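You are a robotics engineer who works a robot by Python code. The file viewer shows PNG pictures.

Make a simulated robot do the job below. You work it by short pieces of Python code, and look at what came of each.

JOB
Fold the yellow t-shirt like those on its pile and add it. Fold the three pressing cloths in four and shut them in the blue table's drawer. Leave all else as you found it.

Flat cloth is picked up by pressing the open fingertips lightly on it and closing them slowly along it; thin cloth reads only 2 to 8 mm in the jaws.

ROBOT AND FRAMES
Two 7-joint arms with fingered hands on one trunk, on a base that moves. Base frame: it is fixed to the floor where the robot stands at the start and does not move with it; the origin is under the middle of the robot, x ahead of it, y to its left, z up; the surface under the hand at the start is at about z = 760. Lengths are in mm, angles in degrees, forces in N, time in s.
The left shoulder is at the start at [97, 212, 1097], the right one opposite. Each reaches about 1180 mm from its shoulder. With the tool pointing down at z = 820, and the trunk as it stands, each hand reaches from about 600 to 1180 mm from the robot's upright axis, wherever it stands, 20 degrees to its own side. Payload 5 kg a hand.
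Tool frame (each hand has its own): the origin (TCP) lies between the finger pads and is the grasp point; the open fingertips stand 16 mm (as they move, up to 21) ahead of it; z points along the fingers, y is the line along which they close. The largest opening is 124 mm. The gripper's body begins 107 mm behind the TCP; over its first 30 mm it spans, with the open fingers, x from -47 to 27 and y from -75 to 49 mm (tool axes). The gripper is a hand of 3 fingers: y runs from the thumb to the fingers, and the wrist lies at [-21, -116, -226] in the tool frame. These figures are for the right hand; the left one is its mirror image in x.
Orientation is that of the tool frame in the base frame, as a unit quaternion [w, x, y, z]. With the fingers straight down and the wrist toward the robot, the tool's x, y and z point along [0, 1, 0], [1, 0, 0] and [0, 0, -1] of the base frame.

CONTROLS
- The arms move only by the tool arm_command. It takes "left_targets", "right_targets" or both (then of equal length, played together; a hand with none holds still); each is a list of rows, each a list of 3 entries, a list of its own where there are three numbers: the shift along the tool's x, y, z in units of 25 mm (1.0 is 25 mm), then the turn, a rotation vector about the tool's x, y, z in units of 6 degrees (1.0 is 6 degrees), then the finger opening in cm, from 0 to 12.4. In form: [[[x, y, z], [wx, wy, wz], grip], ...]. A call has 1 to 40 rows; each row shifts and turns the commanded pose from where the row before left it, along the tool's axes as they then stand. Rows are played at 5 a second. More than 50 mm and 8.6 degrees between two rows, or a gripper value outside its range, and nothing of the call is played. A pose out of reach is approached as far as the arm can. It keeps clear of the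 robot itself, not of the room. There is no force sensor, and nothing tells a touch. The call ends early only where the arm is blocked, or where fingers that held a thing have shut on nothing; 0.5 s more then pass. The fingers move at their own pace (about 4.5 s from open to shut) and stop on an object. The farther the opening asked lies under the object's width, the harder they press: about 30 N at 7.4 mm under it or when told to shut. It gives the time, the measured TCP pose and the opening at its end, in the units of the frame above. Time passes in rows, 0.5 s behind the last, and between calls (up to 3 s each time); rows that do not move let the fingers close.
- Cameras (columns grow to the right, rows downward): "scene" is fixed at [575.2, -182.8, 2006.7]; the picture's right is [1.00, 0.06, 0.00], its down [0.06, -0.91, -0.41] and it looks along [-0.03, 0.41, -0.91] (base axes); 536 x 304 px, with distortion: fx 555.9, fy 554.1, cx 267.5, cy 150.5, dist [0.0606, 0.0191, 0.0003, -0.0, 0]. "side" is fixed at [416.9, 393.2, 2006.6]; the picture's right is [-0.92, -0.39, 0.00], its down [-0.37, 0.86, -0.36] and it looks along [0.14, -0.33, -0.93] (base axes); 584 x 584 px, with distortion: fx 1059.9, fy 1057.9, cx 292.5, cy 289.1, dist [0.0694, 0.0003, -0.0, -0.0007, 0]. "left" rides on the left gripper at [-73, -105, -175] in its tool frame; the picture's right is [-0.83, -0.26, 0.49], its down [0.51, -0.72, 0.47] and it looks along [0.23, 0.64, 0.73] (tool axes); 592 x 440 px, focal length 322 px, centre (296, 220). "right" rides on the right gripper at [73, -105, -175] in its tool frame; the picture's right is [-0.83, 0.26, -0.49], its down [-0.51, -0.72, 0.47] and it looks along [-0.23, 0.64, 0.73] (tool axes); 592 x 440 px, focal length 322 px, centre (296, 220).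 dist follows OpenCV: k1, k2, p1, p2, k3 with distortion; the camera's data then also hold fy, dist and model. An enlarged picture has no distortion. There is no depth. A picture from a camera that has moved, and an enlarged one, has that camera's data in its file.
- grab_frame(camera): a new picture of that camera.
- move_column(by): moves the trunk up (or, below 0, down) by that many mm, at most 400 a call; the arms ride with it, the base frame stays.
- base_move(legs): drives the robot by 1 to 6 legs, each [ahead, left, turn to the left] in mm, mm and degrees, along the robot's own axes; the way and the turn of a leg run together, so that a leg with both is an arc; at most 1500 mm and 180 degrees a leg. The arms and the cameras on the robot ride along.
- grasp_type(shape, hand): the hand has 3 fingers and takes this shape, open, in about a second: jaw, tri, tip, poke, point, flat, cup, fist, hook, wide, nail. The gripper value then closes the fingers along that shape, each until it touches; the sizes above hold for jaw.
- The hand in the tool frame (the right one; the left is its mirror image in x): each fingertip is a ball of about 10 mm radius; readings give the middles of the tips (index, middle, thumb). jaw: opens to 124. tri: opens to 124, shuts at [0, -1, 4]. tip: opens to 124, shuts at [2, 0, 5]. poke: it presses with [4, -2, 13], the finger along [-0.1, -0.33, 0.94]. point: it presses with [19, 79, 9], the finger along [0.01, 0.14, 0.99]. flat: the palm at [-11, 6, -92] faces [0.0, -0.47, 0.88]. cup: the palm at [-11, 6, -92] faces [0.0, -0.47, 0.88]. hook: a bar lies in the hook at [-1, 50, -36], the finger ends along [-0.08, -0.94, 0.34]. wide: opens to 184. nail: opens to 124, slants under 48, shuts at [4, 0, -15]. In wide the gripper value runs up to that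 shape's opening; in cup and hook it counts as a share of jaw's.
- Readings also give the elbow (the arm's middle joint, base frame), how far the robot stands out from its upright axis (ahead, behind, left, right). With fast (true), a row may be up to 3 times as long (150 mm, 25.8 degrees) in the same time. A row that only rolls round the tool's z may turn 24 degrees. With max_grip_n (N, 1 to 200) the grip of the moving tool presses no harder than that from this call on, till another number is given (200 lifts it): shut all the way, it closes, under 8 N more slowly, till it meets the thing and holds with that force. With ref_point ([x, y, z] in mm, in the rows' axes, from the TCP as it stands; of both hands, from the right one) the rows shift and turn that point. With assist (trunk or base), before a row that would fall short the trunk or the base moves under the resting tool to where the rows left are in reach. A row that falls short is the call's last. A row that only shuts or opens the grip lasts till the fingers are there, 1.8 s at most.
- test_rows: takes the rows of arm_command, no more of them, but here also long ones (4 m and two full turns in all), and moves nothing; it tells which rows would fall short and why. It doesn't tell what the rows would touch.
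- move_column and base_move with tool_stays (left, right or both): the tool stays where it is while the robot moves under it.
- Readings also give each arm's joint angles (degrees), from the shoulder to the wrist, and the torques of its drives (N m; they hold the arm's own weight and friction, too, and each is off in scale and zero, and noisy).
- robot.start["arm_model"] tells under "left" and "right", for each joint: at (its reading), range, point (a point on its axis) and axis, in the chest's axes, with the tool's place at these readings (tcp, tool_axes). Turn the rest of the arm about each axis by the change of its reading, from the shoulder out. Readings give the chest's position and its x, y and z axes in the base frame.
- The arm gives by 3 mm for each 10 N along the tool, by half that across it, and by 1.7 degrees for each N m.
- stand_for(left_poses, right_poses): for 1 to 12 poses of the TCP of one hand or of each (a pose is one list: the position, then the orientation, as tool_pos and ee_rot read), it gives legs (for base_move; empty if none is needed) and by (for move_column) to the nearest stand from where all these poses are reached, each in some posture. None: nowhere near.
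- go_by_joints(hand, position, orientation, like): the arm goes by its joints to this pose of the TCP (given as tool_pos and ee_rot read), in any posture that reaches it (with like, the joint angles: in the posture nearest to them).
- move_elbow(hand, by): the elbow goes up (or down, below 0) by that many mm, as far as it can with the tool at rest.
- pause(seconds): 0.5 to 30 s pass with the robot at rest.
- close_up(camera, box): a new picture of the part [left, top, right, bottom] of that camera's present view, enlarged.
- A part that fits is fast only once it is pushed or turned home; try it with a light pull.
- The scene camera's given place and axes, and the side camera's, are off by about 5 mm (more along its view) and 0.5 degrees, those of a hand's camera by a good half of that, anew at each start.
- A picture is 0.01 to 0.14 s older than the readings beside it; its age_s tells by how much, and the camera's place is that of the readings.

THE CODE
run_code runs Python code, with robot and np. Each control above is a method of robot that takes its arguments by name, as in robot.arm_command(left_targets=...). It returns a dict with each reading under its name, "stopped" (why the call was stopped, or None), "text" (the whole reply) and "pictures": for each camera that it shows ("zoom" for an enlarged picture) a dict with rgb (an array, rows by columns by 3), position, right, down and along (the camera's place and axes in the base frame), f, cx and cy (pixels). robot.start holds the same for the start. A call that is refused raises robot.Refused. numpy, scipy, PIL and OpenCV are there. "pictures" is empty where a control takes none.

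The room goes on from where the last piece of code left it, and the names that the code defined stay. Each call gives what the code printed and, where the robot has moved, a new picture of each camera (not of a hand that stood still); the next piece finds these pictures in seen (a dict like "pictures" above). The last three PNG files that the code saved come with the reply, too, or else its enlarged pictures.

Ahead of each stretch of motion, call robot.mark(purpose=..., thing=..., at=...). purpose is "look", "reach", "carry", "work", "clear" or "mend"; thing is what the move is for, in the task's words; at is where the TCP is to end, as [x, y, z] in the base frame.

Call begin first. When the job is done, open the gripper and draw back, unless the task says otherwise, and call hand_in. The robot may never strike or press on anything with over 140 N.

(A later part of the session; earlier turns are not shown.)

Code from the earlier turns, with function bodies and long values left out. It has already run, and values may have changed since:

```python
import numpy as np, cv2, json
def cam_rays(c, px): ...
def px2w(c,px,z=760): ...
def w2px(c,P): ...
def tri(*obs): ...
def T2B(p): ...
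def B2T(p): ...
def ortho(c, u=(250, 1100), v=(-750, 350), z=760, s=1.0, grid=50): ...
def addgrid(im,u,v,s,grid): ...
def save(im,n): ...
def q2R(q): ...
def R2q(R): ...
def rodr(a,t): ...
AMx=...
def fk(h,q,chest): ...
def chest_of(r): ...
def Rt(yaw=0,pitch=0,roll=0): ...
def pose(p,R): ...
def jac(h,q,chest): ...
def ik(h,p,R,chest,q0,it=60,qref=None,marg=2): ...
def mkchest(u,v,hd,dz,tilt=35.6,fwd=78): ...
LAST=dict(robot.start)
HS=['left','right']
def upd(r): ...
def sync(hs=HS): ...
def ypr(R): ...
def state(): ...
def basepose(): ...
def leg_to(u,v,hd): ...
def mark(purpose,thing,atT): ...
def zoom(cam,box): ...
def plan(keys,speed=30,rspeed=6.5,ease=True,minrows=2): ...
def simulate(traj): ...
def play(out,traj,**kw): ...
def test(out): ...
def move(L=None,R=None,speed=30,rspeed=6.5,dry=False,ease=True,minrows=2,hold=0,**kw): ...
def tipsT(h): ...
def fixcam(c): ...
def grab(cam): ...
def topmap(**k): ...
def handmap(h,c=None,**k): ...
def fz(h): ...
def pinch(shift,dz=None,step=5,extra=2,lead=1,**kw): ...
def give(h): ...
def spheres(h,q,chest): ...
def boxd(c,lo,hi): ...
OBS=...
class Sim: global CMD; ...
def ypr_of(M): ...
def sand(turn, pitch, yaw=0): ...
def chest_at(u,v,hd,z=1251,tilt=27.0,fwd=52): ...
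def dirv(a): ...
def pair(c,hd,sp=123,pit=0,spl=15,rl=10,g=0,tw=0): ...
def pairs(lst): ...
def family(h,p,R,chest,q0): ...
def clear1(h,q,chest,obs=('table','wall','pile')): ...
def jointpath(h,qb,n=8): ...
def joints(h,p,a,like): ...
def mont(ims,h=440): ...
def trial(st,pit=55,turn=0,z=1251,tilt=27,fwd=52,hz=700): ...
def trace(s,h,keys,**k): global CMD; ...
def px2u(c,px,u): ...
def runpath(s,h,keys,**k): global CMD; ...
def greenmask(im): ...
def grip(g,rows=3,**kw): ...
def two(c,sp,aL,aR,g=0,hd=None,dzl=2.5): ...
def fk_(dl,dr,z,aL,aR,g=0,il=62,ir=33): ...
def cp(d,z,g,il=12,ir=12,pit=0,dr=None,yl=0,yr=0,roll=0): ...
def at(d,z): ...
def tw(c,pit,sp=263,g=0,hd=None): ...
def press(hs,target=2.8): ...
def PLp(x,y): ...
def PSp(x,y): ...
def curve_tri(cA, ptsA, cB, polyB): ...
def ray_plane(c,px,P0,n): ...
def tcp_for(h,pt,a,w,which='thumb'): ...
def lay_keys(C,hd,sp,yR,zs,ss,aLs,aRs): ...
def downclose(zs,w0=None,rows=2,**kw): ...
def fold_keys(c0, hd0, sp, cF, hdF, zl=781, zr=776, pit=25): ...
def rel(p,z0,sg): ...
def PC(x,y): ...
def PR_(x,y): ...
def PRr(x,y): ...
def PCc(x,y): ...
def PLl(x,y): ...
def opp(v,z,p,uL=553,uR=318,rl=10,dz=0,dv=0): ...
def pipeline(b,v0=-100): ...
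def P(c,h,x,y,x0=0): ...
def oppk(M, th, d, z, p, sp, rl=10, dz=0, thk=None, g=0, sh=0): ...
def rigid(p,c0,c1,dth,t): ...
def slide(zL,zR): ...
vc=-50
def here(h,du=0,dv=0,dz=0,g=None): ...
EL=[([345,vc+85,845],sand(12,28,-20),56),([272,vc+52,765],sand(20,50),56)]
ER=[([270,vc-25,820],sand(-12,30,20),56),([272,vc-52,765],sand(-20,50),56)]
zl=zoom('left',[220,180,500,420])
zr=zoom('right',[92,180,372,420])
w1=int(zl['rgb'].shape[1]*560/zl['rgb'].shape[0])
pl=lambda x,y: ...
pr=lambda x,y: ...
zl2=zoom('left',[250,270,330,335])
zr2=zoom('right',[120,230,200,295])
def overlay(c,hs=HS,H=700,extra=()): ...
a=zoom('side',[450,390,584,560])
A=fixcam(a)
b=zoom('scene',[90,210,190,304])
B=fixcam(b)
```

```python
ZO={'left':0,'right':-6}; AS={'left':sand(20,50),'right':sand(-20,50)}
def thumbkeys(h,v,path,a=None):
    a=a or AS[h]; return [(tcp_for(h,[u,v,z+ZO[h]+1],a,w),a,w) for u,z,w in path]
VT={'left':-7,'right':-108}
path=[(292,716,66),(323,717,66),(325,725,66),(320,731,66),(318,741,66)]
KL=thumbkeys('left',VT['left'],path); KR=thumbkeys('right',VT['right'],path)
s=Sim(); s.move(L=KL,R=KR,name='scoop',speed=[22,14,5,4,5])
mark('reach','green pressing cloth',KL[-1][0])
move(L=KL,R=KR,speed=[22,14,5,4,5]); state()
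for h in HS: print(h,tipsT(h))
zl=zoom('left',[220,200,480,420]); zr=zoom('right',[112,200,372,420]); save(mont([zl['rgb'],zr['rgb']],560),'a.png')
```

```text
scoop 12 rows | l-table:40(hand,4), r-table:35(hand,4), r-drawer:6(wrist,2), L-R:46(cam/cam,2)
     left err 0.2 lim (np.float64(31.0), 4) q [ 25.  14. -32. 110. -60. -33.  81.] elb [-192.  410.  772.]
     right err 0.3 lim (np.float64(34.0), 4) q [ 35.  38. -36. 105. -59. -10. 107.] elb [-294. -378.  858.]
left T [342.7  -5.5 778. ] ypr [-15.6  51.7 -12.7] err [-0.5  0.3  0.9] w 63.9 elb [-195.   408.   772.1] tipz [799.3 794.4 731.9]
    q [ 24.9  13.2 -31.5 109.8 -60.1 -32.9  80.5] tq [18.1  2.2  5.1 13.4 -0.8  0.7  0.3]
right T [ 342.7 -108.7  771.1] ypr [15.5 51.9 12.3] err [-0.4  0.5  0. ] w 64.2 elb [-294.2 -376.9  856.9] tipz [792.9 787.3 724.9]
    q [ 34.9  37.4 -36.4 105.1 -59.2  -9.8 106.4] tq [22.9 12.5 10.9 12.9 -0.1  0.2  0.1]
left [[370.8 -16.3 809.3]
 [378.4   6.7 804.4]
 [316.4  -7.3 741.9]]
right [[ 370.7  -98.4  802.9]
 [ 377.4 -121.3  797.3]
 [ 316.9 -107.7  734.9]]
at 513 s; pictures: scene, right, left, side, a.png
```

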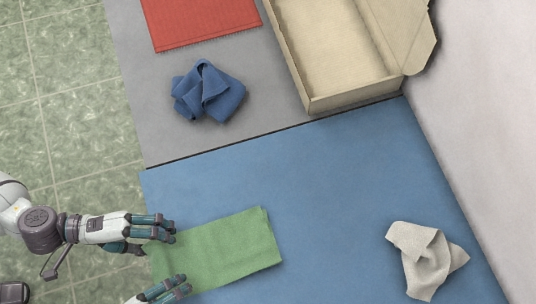

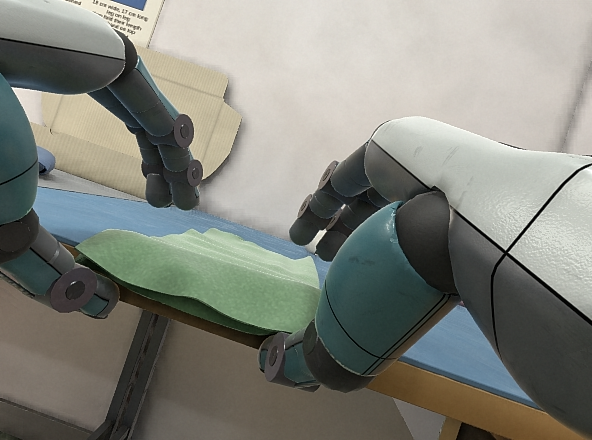

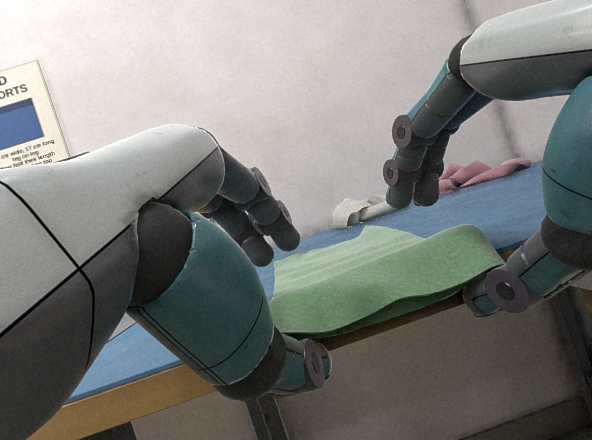

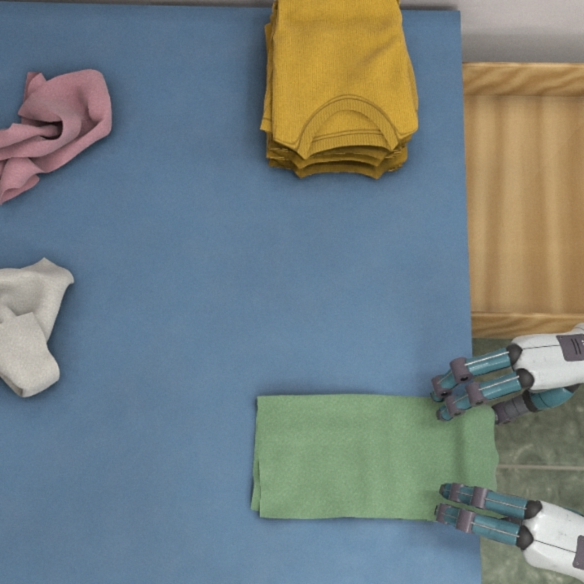

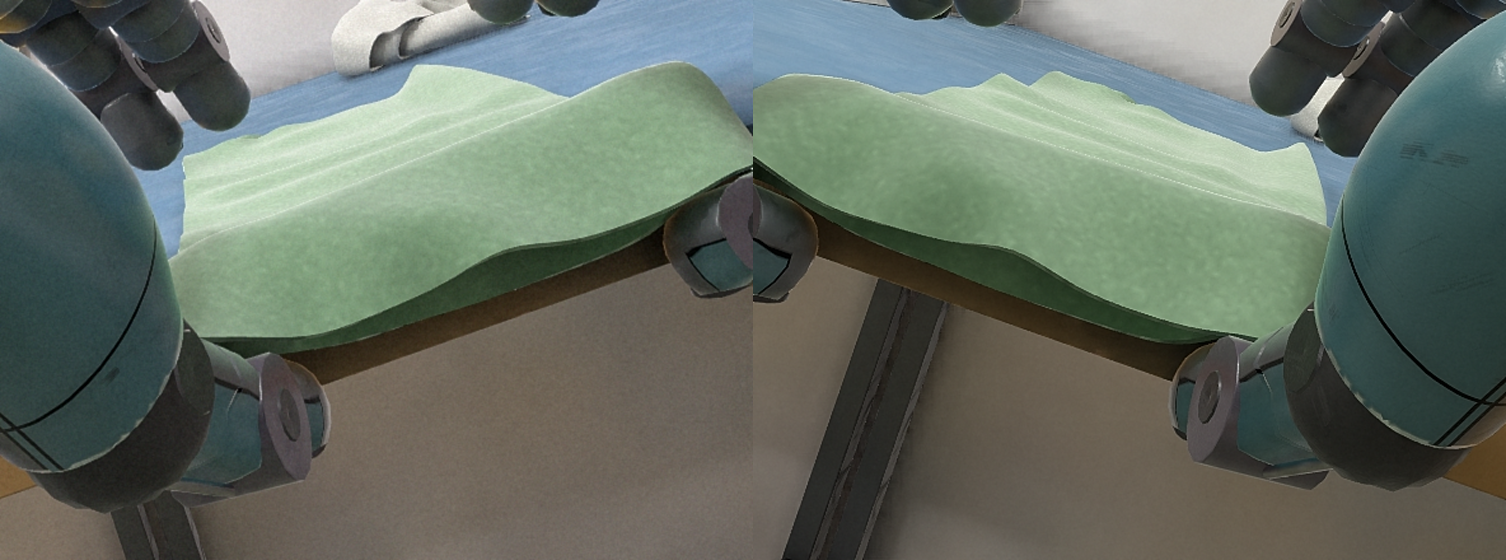

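```python
path=[(313,752,52),(312,763,40),(319,767,30)]
KL=thumbkeys('left',VT['left'],path); KR=thumbkeys('right',VT['right'],path)
move(L=KL,R=KR,speed=[5,5,4]); state()
for h in HS: print(h,tipsT(h))
zl=zoom('left',[220,180,480,400]); zr=zoom('right',[112,180,372,400]); save(mont([zl['rgb'],zr['rgb']],560),'a.png')
a=zoom('side',[430,380,584,560]); A=fixcam(a); b=zoom('scene',[110,210,210,304]); B=fixcam(b)
save(np.hstack([overlay(A,H=600),overlay(B,H=600)]),'b.png')
```

```text
left T [331.8  -5.1 789.8] ypr [-15.6  51.8 -12.6] err [-0.7  0.7  0.5] w 29.1 elb [-197.7  414.7  773. ] tipz [795.  791.1 762. ]
    q [ 24.4  14.  -32.4 112.2 -58.8 -34.7  79. ] tq [17.7  2.1  4.5 13.8 -0.8  0.8  0.3]
right T [ 331.9 -108.6  783.2] ypr [15.5 51.8 12.4] err [-0.7  0.6 -0.1] w 32.4 elb [-298.8 -391.1  868.9] tipz [791.  785.2 750.8]
    q [ 35.   39.7 -37.7 107.7 -56.7 -12.  105.3] tq [22.9 14.4 11.1 12.4 -0.2  0.1  0.1]
left [[346.  -13.5 805. ]
 [354.3   7.5 801.1]
 [319.8  -6.  772. ]]
right [[ 347.8  -98.1  801. ]
 [ 355.6 -122.   795.2]
 [ 316.5 -107.9  760.8]]
at 515 s; pictures: scene, right, left, side, a.png, b.png
```

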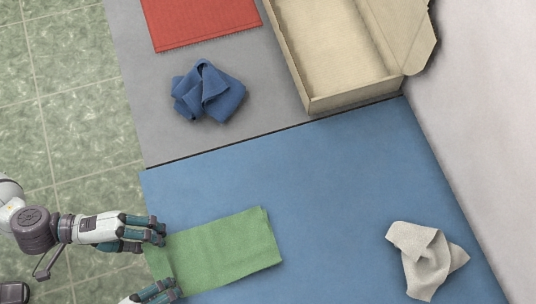

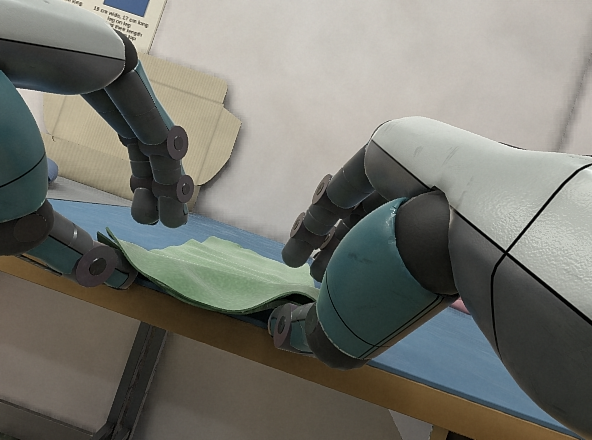

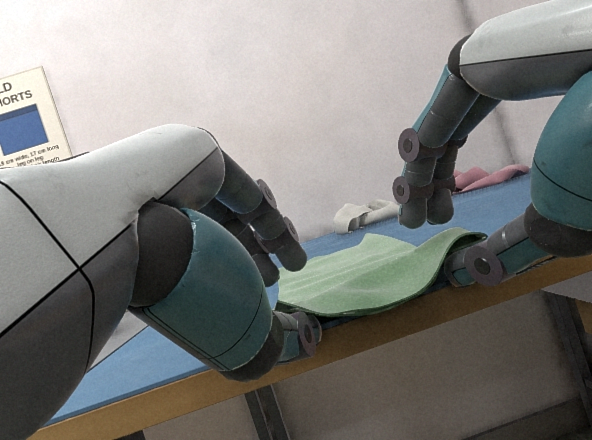

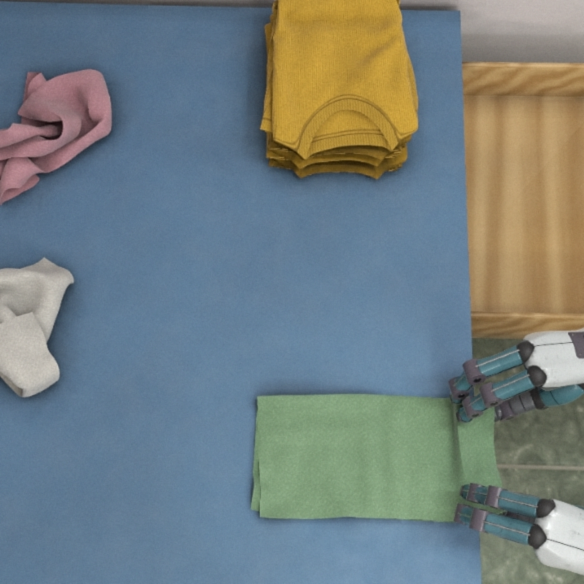

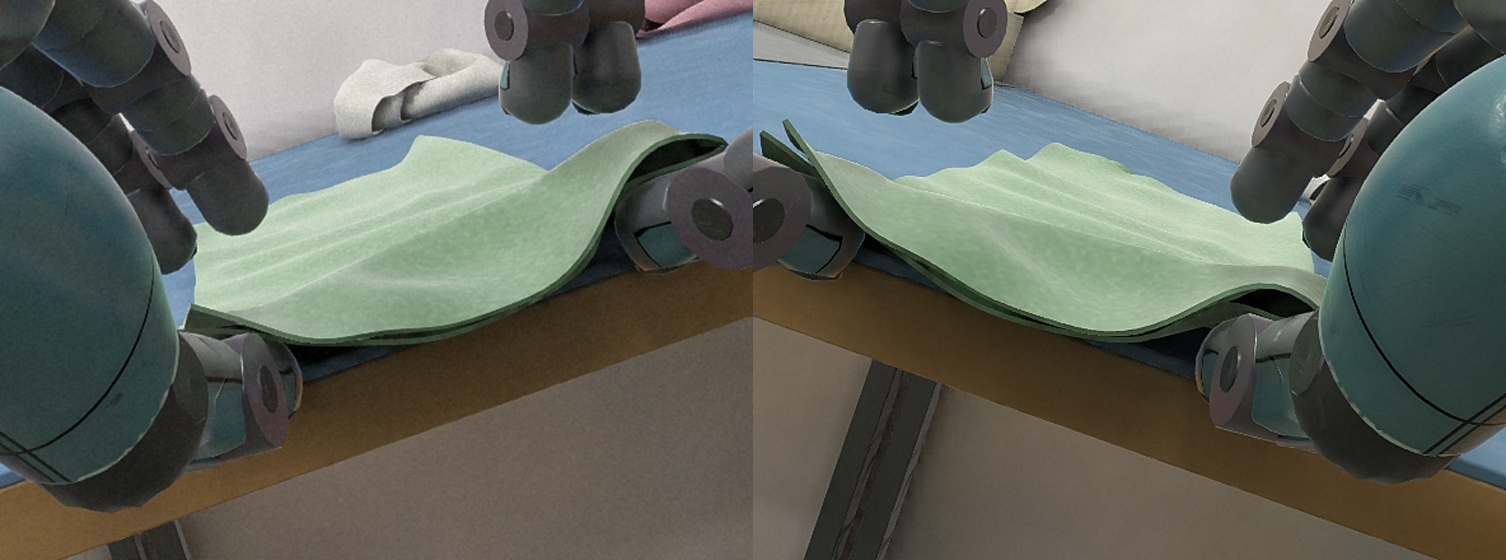

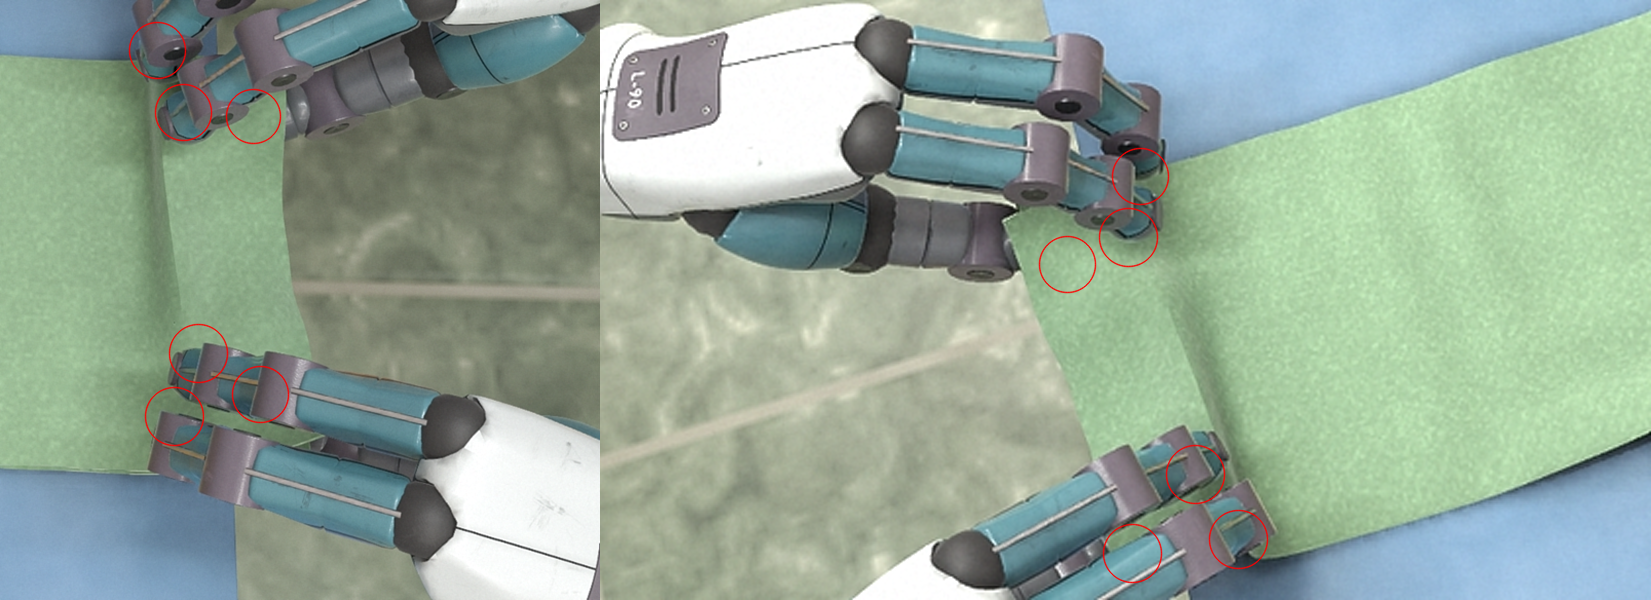

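```python
VT={'left':-11,'right':-108}
path=[(319,769,0)]
KL=thumbkeys('left',VT['left'],path); KR=thumbkeys('right',VT['right'],path)
move(L=KL,R=KR,speed=3.5,hold=2,max_grip_n=20); state()
for h in HS: print(h,np.array(LAST[h+'_fingertips']))
zl=zoom('left',[220,200,480,400]); zr=zoom('right',[112,200,372,400]); save(mont([zl['rgb'],zr['rgb']],520),'a.png')
a=zoom('side',[430,380,584,560]); A=fixcam(a); b=zoom('scene',[110,210,210,304]); B=fixcam(b)
save(np.hstack([overlay(A,H=600),overlay(B,H=600)]),'b.png')
```

```text
left T [322.1  -9.5 780.7] ypr [-15.7  51.8 -12.8] err [-0.8  0.3  0.9] w 0.0 elb [-209.4  409.4  771. ] tipz [773.3 767.7 757. ]
    q [ 23.1  13.  -32.3 111.7 -61.4 -33.9  80.4] tq [15.3  1.7  5.1 12.9 -0.7  0.6  0.1]
right T [ 322.7 -109.4  774.8] ypr [15.4 51.8 12.3] err [-0.2 -0.2  1. ] w 0.0 elb [-313.2 -381.2  860. ] tipz [766.  760.6 753.7]
    q [ 32.4  38.6 -35.3 107.8 -58.9 -10.3 105.7] tq [21.4 14.1 10.  13.1 -0.   0.2  0.2]
left [[-11.2   4.1   5. ]
 [ 16.    5.    5.4]
 [  0.  -14.2   4.6]]
right [[ 13.5   2.    5.4]
 [-15.9   2.6   4.7]
 [ -0.1 -10.7   4.8]]
at 518 s; pictures: scene, right, left, side, a.png, b.png
```

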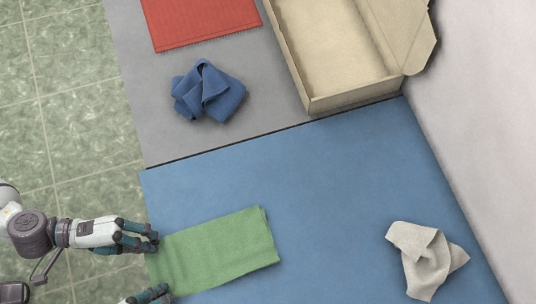

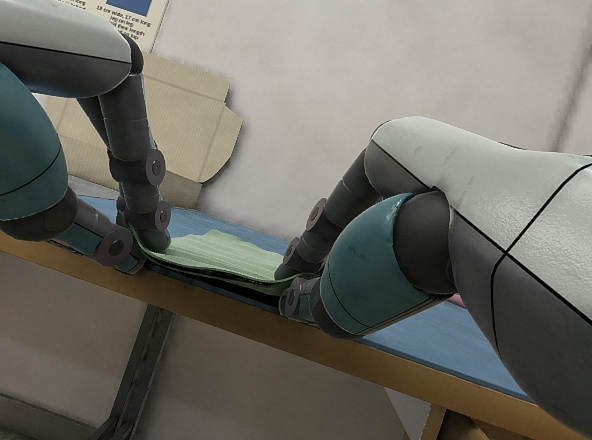

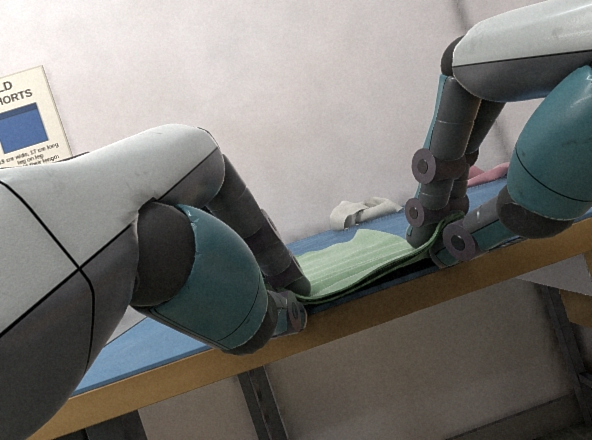

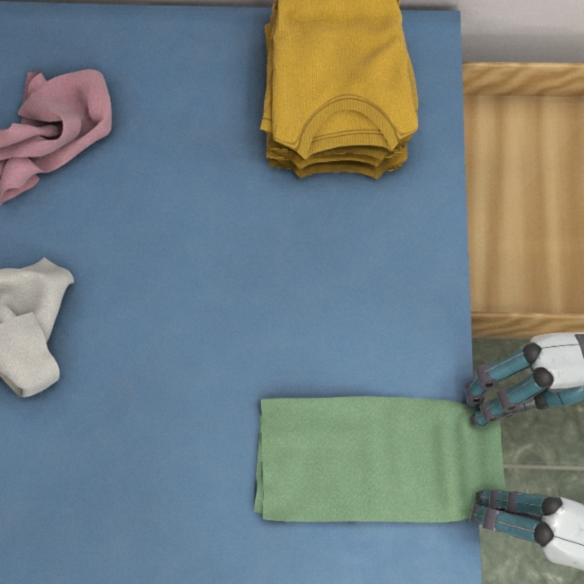

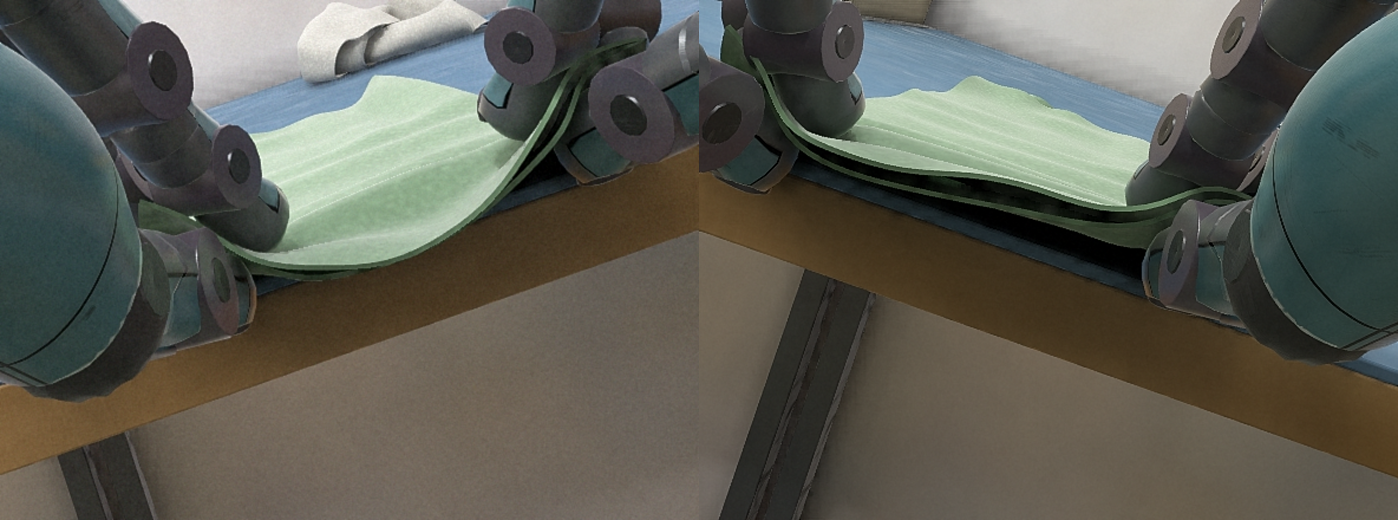

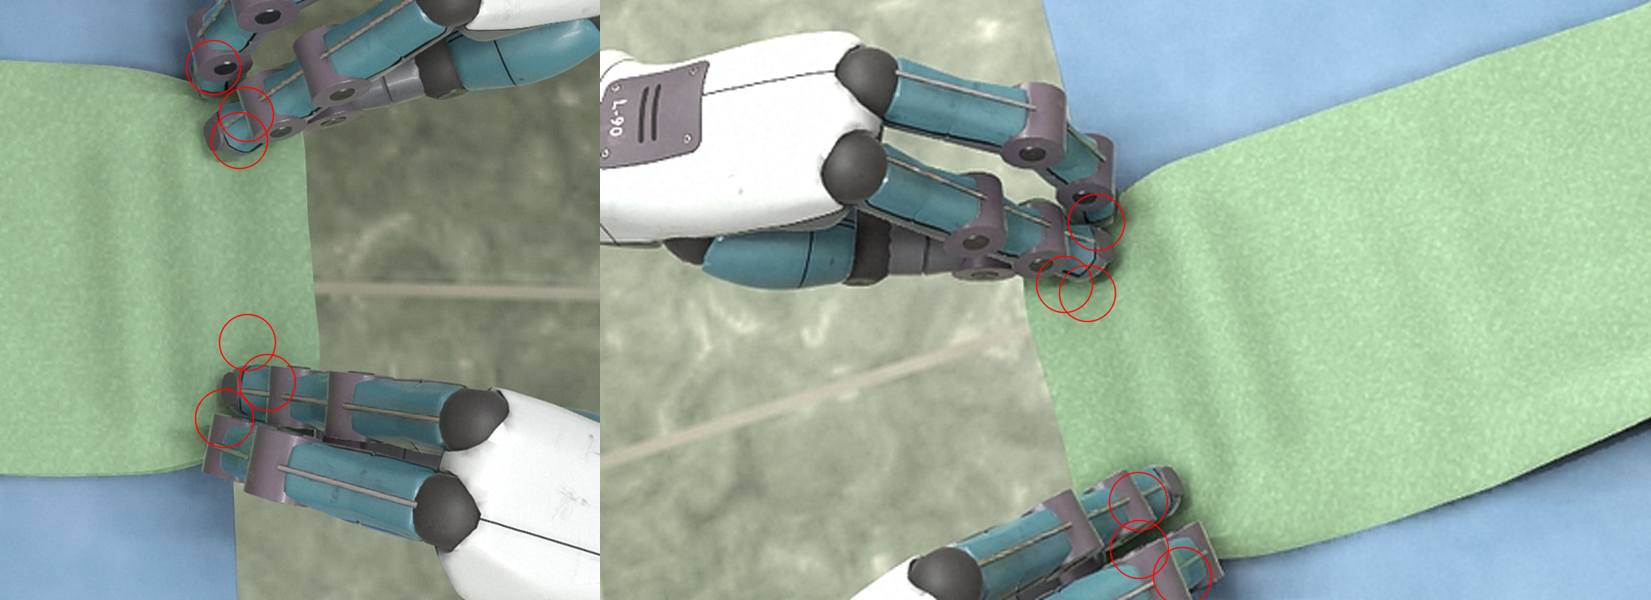

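```python
def two_keys(path,vL,vR,tn=20,g=0,yaw=0):
    return [([u,vL+dv,z],sand(tn,p,yaw),g) for u,z,p,dv in path],[([u,vR+dv,z-6],sand(-tn,p,yaw),g) for u,z,p,dv in path]
KL,KR=two_keys([(336,812,42,0),(372,850,27,1),(438,866,6,2),(503,848,-14,3),(545,816,-26,3),(563,795,-30,3)],-9,-110)
s=Sim(); s.move(L=KL,R=KR,name='fold2',speed=22)
mark('work','green pressing cloth',KL[-1][0])
move(L=KL,R=KR,speed=22); state()
for h in HS: print(h,np.array(LAST[h+'_fingertips']))
zl=zoom('left',[220,200,520,440]); zr=zoom('right',[72,200,372,440]); save(mont([zl['rgb'],zr['rgb']],520),'a.png')
a=zoom('side',[220,350,440,570]); A=fixcam(a); b=zoom('scene',[180,180,330,304]); B=fixcam(b)
save(np.hstack([overlay(A,H=600),overlay(B,H=600)]),'b.png')
```

```text
fold2 17 rows | r-table:56(hand,16), r-drawer:51(wrist,0), L-R:42(cam/cam,10)
     left err 0.3 lim (np.float64(25.0), 4) q [ 78.   6. -21.  54.  31. -87.  38.] elb [165. 272. 971.]
     right err 0.2 lim (np.float64(21.0), 4) q [104.   6. -93.  23. 105. -67.  11.] elb [ 135. -205. 1131.]
left T [561.8  -5.3 796.6] ypr [ 10.1 -31.7 -17.5] err [-1.2  0.7  1.6] w 0.0 elb [172.7 294.  980. ] tipz [783.5 775.5 787.8]
    q [ 79.7   9.  -28.3  54.3  37.9 -85.3  40.9] tq [51.4  2.4  8.9 11.8  0.2  0.7  0.1]
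right T [ 562.1 -106.5  790.4] ypr [-10.2 -31.4  17.4] err [-0.9  0.5  1.4] w 0.0 elb [ 131.2 -208.4 1120.1] tipz [774.3 770.2 781.3]
    q [101.5   6.5 -82.   23.9  94.2 -69.   11.7] tq [58.  -1.4  6.5  1.8  0.6  0.7 -0.1]
left [[ -5.3   3.1   3.9]
 [ 14.7   4.8   5.2]
 [  6.7 -13.2   4.2]]
right [[  6.3   6.8   5.7]
 [-15.1   4.    4.6]
 [ -2.2  -9.1   3.7]]
at 522 s; pictures: scene, right, left, side, a.png, b.png
```

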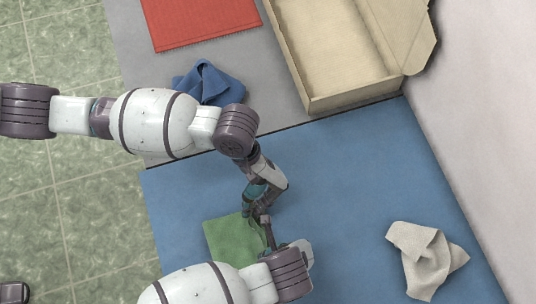

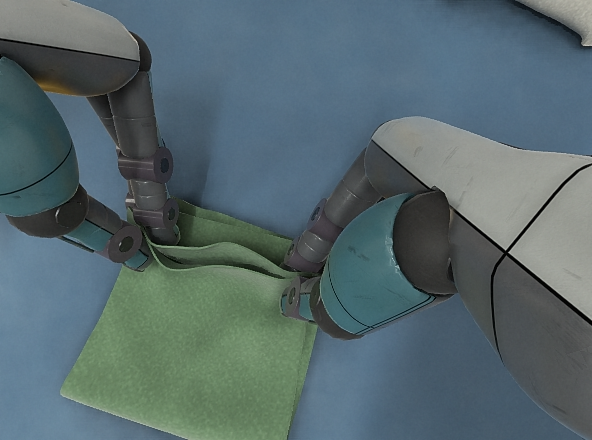

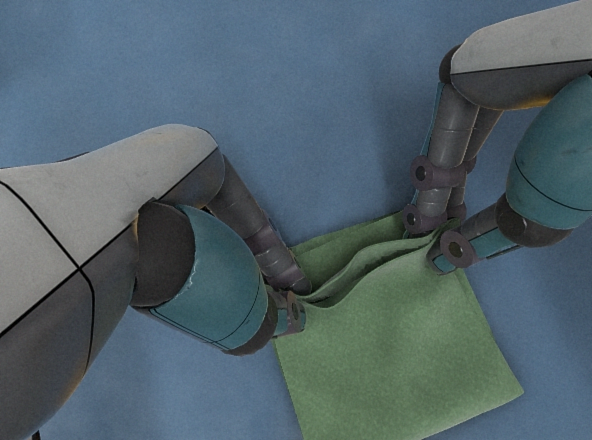

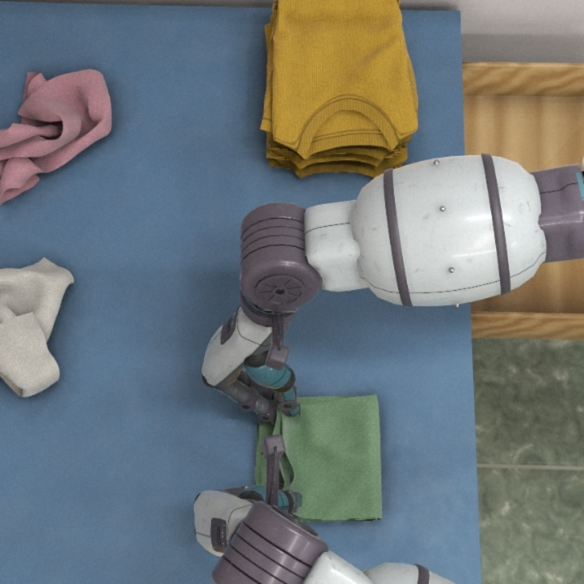

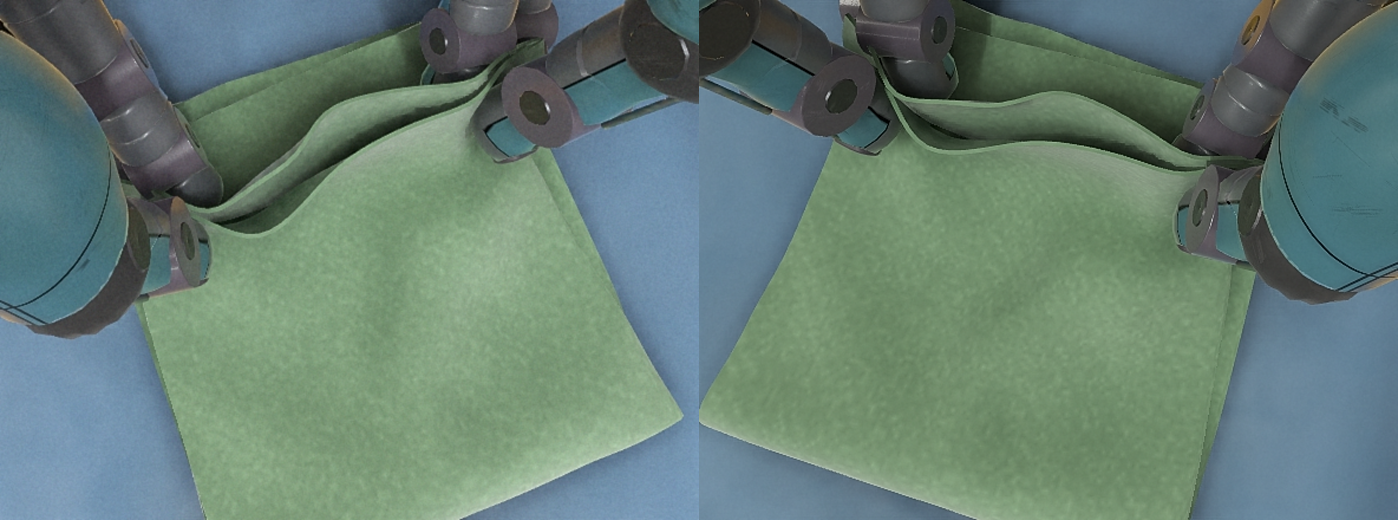

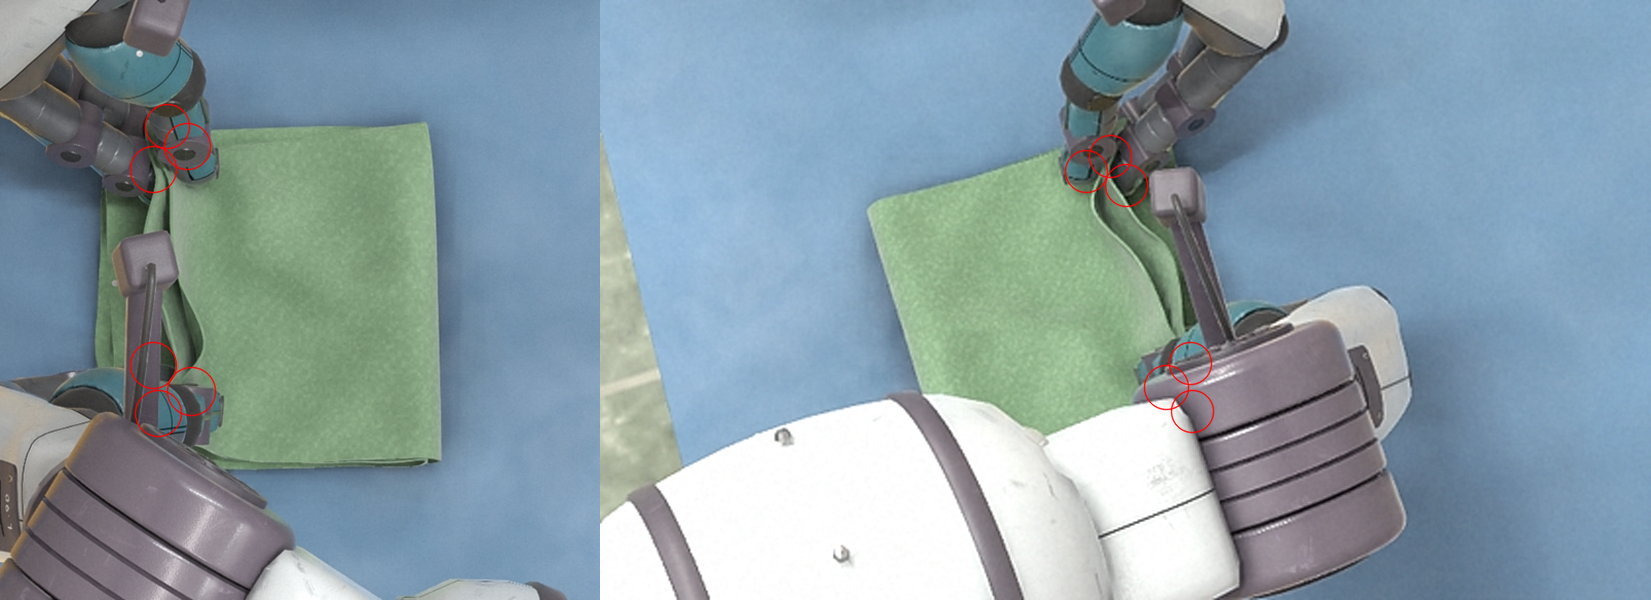

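```python
print(B2T(px2w(A,[P(a,600,*p) for p in [(432,130),(438,300),(441,460)]],770)))
print(B2T(px2w(A,[P(a,600,*p) for p in [(102,200),(95,350)]],764)))
print(B2T(px2w(A,[P(a,600,*p) for p in [(148,230),(168,200),(200,350)]],805)))
```

```text
[[ 444.7 -123.1  770. ]
 [ 442.3  -47.6  770. ]
 [ 441.2   20.6  770. ]]
[[589.1 -89.1 764. ]
 [589.5 -23.1 764. ]]
[[567.5 -66.7 805. ]
 [559.4 -79.9 805. ]
 [544.1 -16.5 805. ]]
at 522 s; pictures: none, as the robot has not moved
```

```python
OBS.pop('drawer',None)
OBS.update({'dfront':([72,-650,600],[92,-225,729]),'dleft':([72,-256,630],[400,-228,719]),'dright':([72,-650,630],[400,-622,719]),'dfloor':([72,-650,600],[400,-228,648])})
OBS['table']=([329,-690,730],[1030,1200,762])
def spheres(h,q,chest):
    p,R,pts=fk(h,q,chest); sx=1 if h=='right' else -1
    sh,el,wr=pts[1],pts[3],pts[5]
    L=[('upper',sh+(el-sh)*t,60) for t in (0.5,0.75)]+[('elbow',el,70),('fore',el+(wr-el)*0.25,50),('fore',el+(wr-el)*0.48,76),('fore',el+(wr-el)*0.62,76),('fore',el+(wr-el)*0.85,45),('wrist',wr,58)]
    for n,l,r in [('cam',[73,-105,-175],20),('hand',[-12,-55,-150],38),('hand',[-8,-10,-115],38),('hand',[-5,25,-95],34),('thumb',[5,-50,-85],23),('mcp',[0,-55,-45],16)]:
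        L.append((n,p+R@(np.array(l)*[sx,1,1]),r))
    return [(n,B2T(c),r) for n,c,r in L]
R1L,R1R=two_keys([(567,801,-29,3),(598,805,-18,3)],-9,-110,g=30)
R2L=[([575,-5,850],sand(12,-8,-12),60),([525,-45,825],(-40,0,-3),60),([520,-51,790],(-45,-1,-3),60)]
R2R=[([560,-135,860],sand(-18,-5),40),([420,-170,870],sand(-15,20),44),([330,-160,850],sand(-12,35),44)]
s=Sim(); s.move(L=R1L,R=R1R,name='rel',speed=[2,12]); s.move(L=R2L,R=R2R,name='onto')
s.move(L=[([450,-51,784],(-45,-1,-3),60),([377,-51,784],(-45,-1,-3),60)],R=[([280,-130,800],sand(-8,45),44),([262,-70,760],sand(-5,52),44)],name='slide')
s.move(L=[([385,-40,810],(-45,-1,-3),60),([450,60,900],(-35,10,-8),60)],R=[([275,-60,755],sand(-3,52),44),([335,-53,768],sand(0,52),44)],name='in')
s.move(R=[([305,-60,830],(0,45,0),0),([280,-120,900],(0,35,0),0),([250,-300,905],(0,30,0),0),([255,-500,850],(0,35,0),0),([285,-530,780],(0,42,0),0)],name='carry')
s.move(R=[([262,-530,755],(0,38,0),0),([228,-530,722],(0,26,0),0),([202,-530,690],(0,12,0),0),([188,-530,668],(0,0,0),0)],name='lay')
```

```text
rel 8 rows | r-table:57(hand,0), L-R:43(cam/cam,5)
     left err 0.2 lim (np.float64(30.0), 6) q [ 78.  10. -30.  58.  33. -77.  41.] elb [168. 305. 973.]
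     right err 0.2 lim (np.float64(21.0), 4) q [101.  11. -82.  33.  92. -57.  14.] elb [ 119. -246. 1116.]
onto 13 rows | l-table:58(mcp,12), L-R:44(cam/cam,0)
     left err 0.3 lim (np.float64(34.0), 2) q [ 74.  16. -42.  74.  42. -67.   2.] elb [146. 350. 943.]
     right err 0.1 lim (np.float64(25.0), 4) q [ 66.  59. -67. 119. -13. -35.  89.] elb [-219. -513. 1036.]
slide 7 rows | l-table:52(mcp,5)
     left err 0.2 lim (np.float64(39.0), 2) q [ 63.  21. -44.  99.  34. -74.  15.] elb [ 85. 406. 888.]
     right err 0.2 lim (np.float64(24.0), 4) q [ 41.  45. -62. 116. -64. -46. 104.] elb [-282. -426.  900.]
in 8 rows | r-table:47(mcp,7)
     left err 0.2 lim (np.float64(38.0), 4) q [ 62.  30. -30. 106.  40. -71.  19.] elb [ 80. 485. 913.]
     right err 0.2 lim (np.float64(29.0), 4) q [ 47.  38. -62. 110. -57. -48.  94.] elb [-224. -386.  876.]
carry 23 rows | r-table:55(mcp,0), r-wall:56(elbow,15)
     right err 0.3 lim (np.float64(11.0), 4) q [ 24.  53.  -6.  91. -64.   8. 115.] elb [-379. -466.  949.]
lay 9 rows | r-wall:54(elbow,5), r-dfront:25(mcp,8), r-dfloor:49(mcp,8)
     right err 0.2 lim (np.float64(4.0), 3) q [ 121.   69. -143.   91.   38.   -7.   60.] elb [-219. -561. 1228.]
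at 522 s; pictures: none, as the robot has not moved
```

```python
s=Sim(); s.move(L=R1L,R=R1R,name='rel',speed=[2,12]); s.move(L=R2L,R=R2R,name='onto')
s.move(L=[([450,-51,784],(-45,-1,-3),60),([377,-51,784],(-45,-1,-3),60)],R=[([280,-130,800],sand(-8,45),44),([262,-70,760],sand(-5,50),44)],name='slide')
s.move(L=[([385,-40,810],(-45,-1,-3),60),([450,60,900],(-35,10,-8),60)],R=[([275,-60,755],sand(-3,50),44),([335,-53,768],sand(0,50),44)],name='in')
s.move(R=[([305,-60,830],(0,38,0),0),([280,-120,900],(0,26,0),0),([250,-300,905],(0,22,0),0),([260,-500,850],(0,22,0),0),([295,-530,780],(0,24,0),0)],name='carry')
s.move(R=[([268,-530,755],(0,24,0),0),([230,-530,722],(0,20,0),0),([202,-530,690],(0,10,0),0),([188,-530,668],(0,0,0),0)],name='lay')
print(AMx['right']['rng'])
mark('clear','green pressing cloth',R1L[-1][0])
move(L=R1L,R=R1R,speed=[1.8,11]); state()
a=zoom('side',[220,350,440,570]); zl=zoom('left',[220,200,520,440]); zr=zoom('right',[72,200,372,440]); save(mont([a['rgb'],zl['rgb'],zr['rgb']],480),'a.png')
```

```text
rel 8 rows | r-table:57(hand,0), L-R:43(cam/cam,5)
     left err 0.2 lim (np.float64(30.0), 6) q [ 78.  10. -30.  58.  33. -77.  41.] elb [168. 305. 973.]
     right err 0.2 lim (np.float64(21.0), 4) q [101.  11. -82.  33.  92. -57.  14.] elb [ 119. -246. 1116.]
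onto 13 rows | l-table:58(mcp,12), L-R:44(cam/cam,0)
     left err 0.3 lim (np.float64(34.0), 2) q [ 74.  16. -42.  74.  42. -67.   2.] elb [146. 350. 943.]
     right err 0.1 lim (np.float64(25.0), 4) q [ 66.  59. -67. 119. -13. -35.  89.] elb [-219. -513. 1036.]
slide 7 rows | l-table:52(mcp,5)
     left err 0.2 lim (np.float64(39.0), 2) q [ 63.  21. -44.  99.  34. -74.  15.] elb [ 85. 406. 888.]
     right err 0.2 lim (np.float64(24.0), 4) q [ 42.  46. -63. 117. -60. -46. 101.] elb [-278. -429.  904.]
in 8 rows | r-table:48(mcp,7)
     left err 0.2 lim (np.float64(38.0), 4) q [ 62.  30. -30. 106.  40. -71.  19.] elb [ 80. 485. 913.]
     right err 0.2 lim (np.float64(28.0), 4) q [ 48.  38. -63. 111. -53. -49.  92.] elb [-218. -390.  881.]
carry 23 rows | r-table:56(mcp,0), r-wall:54(elbow,16)
     right err 0.3 lim (np.float64(12.0), 4) q [ 64.  74. -62.  92.  35.  -8.  43.] elb [-306. -556. 1123.]
lay 8 rows | r-wall:57(fore,5), r-dfront:25(mcp,7), r-dfloor:49(mcp,7)
     right err 0.1 lim (np.float64(50.0), 4) q [ 83.  75. -92.  91.  65. -19.  19.] elb [-287. -562. 1152.]
[[ -66.  170.]
 [ -23.  147.]
 [-147.  147.]
 [   2.  144.]
 [-164.  164.]
 [-115.  115.]
 [-172.  172.]]
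left T [597.2  -6.2 806.6] ypr [  6.2 -19.  -18.8] err [-0.8 -0.2  1.6] w 30.3 elb [168.5 304.2 972. ] tipz [787.9 779.9 801.4]
    q [ 78.4  10.2 -29.5  58.5  32.8 -76.8  40.6] tq [52.4  2.8 10.2 11.   0.1  1.1  0.2]
right T [ 597.7 -106.5  800.2] ypr [ -6.2 -19.1  18.8] err [-0.3  0.5  1.2] w 29.7 elb [ 118.7 -245.1 1116.1] tipz [781.7 773.3 794.6]
    q [100.7  11.1 -80.9  33.7  90.5 -57.9  14.1] tq [57.8 -0.6 10.2  2.2  0.7  1.2  0.1]
at 525 s; pictures: scene, right, left, side, a.png
```

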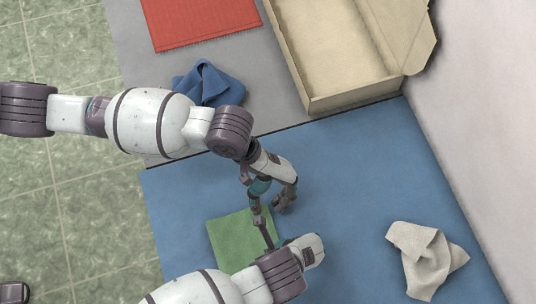

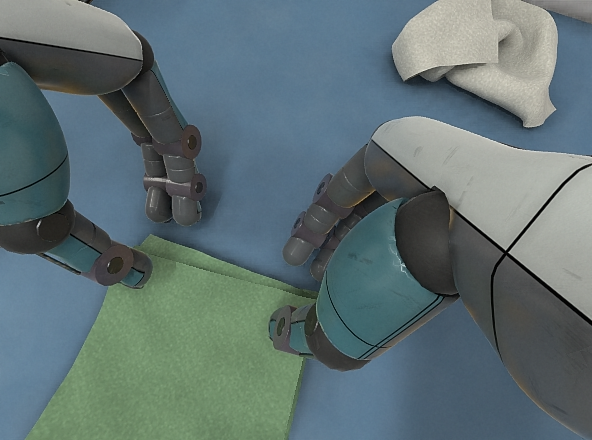

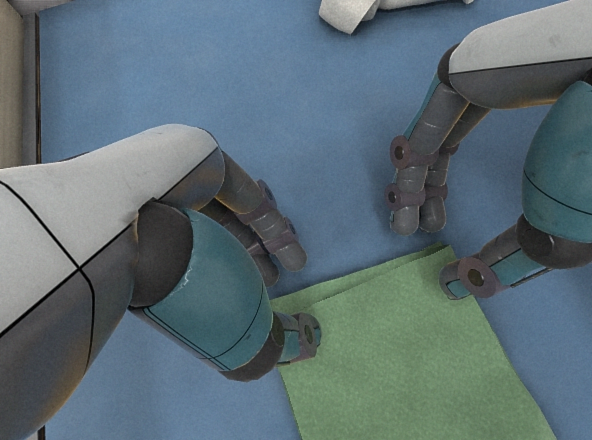

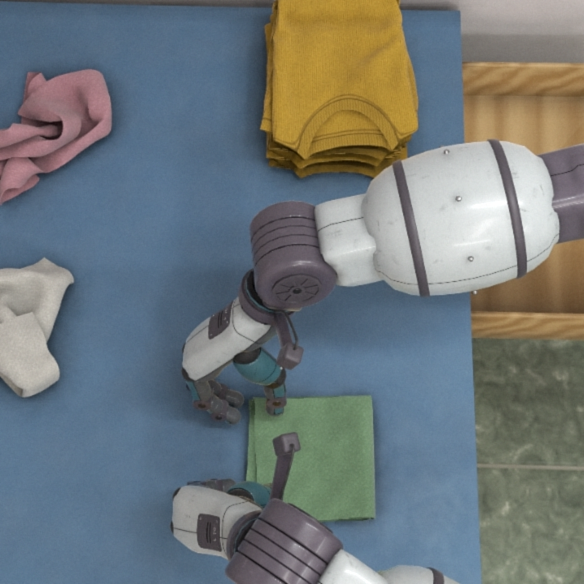

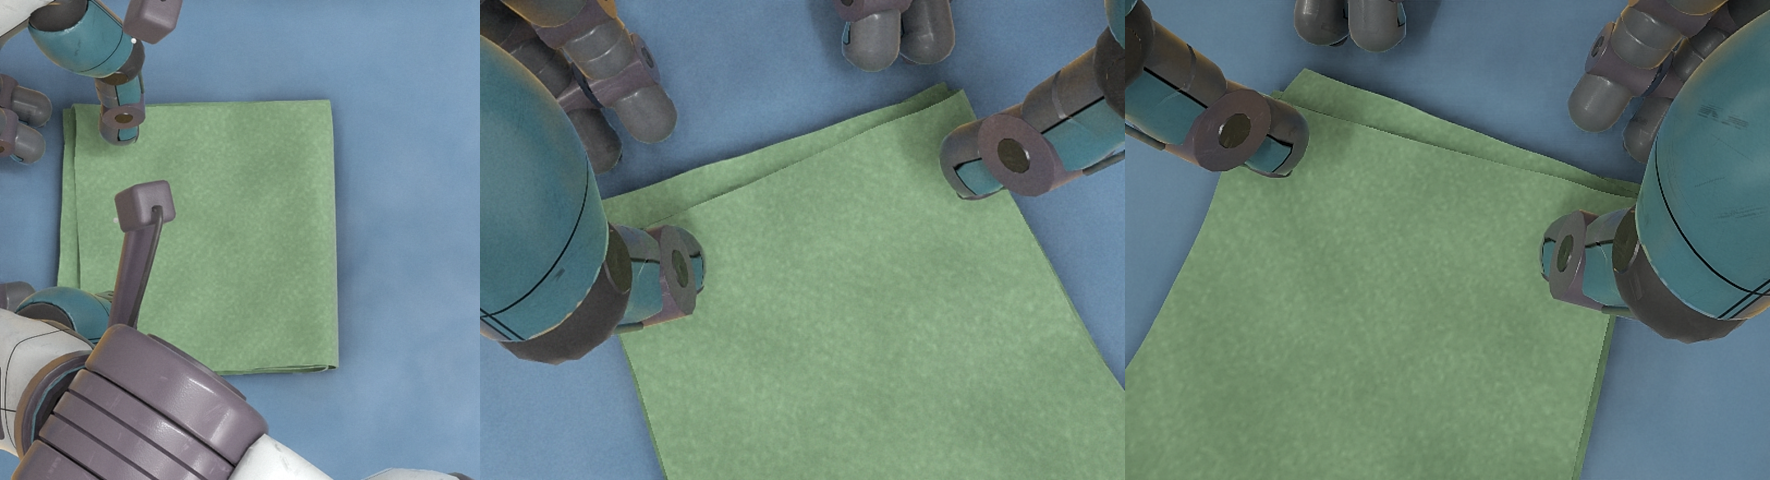

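```python
print(B2T(px2w(fixcam(a),[P(a,480,*p) for p in [(330,100),(338,368),(64,105),(57,280)]],768)))
R2L=[([580,-5,845],sand(12,-8,-12),60),([532,-45,820],(-40,0,-3),60),([528,-55,786],(-45,-1,-3),60)]
R2R=[([560,-135,860],sand(-18,-5),40),([420,-170,865],sand(-15,20),44),([330,-160,845],sand(-12,35),44)]
mark('reach','green pressing cloth',R2L[-1][0])
move(L=R2L,R=R2R,hold=1); press(['left'],target=2.2); state()
```

```text
[[ 453.2 -125.7  768. ]
 [ 448.9   20.5  768. ]
 [ 599.8 -118.9  768. ]
 [ 599.5  -22.1  768. ]]
  give {'left': 0.7}
  give {'left': 1.2}
  give {'left': 1.1}
left T [527.5 -55.1 784. ] ypr [-45.2  -0.5  -3.1] err [-0.5 -0.1  1.6] w 59.7 elb [147.7 343.9 945. ] tipz [769.1 768.8 770.8]
    q [ 74.2  15.1 -41.9  72.1  42.1 -65.6   0.9] tq [46.6  2.2 13.2 10.6  0.   1.2  0.1]
right T [ 330.  -159.3  845.7] ypr [ 7.1 35.8  9.8] err [-0.   0.7  0.7] w 42.3 elb [-223.2 -509.6 1026.9] tipz [850.7 847.9 814. ]
    q [ 64.   58.  -65.3 118.4 -13.1 -34.6  87.2] tq [27.9 15.  15.2  7.8 -0.8  0.8  0.3]
at 530 s; pictures: scene, right, left, side
```

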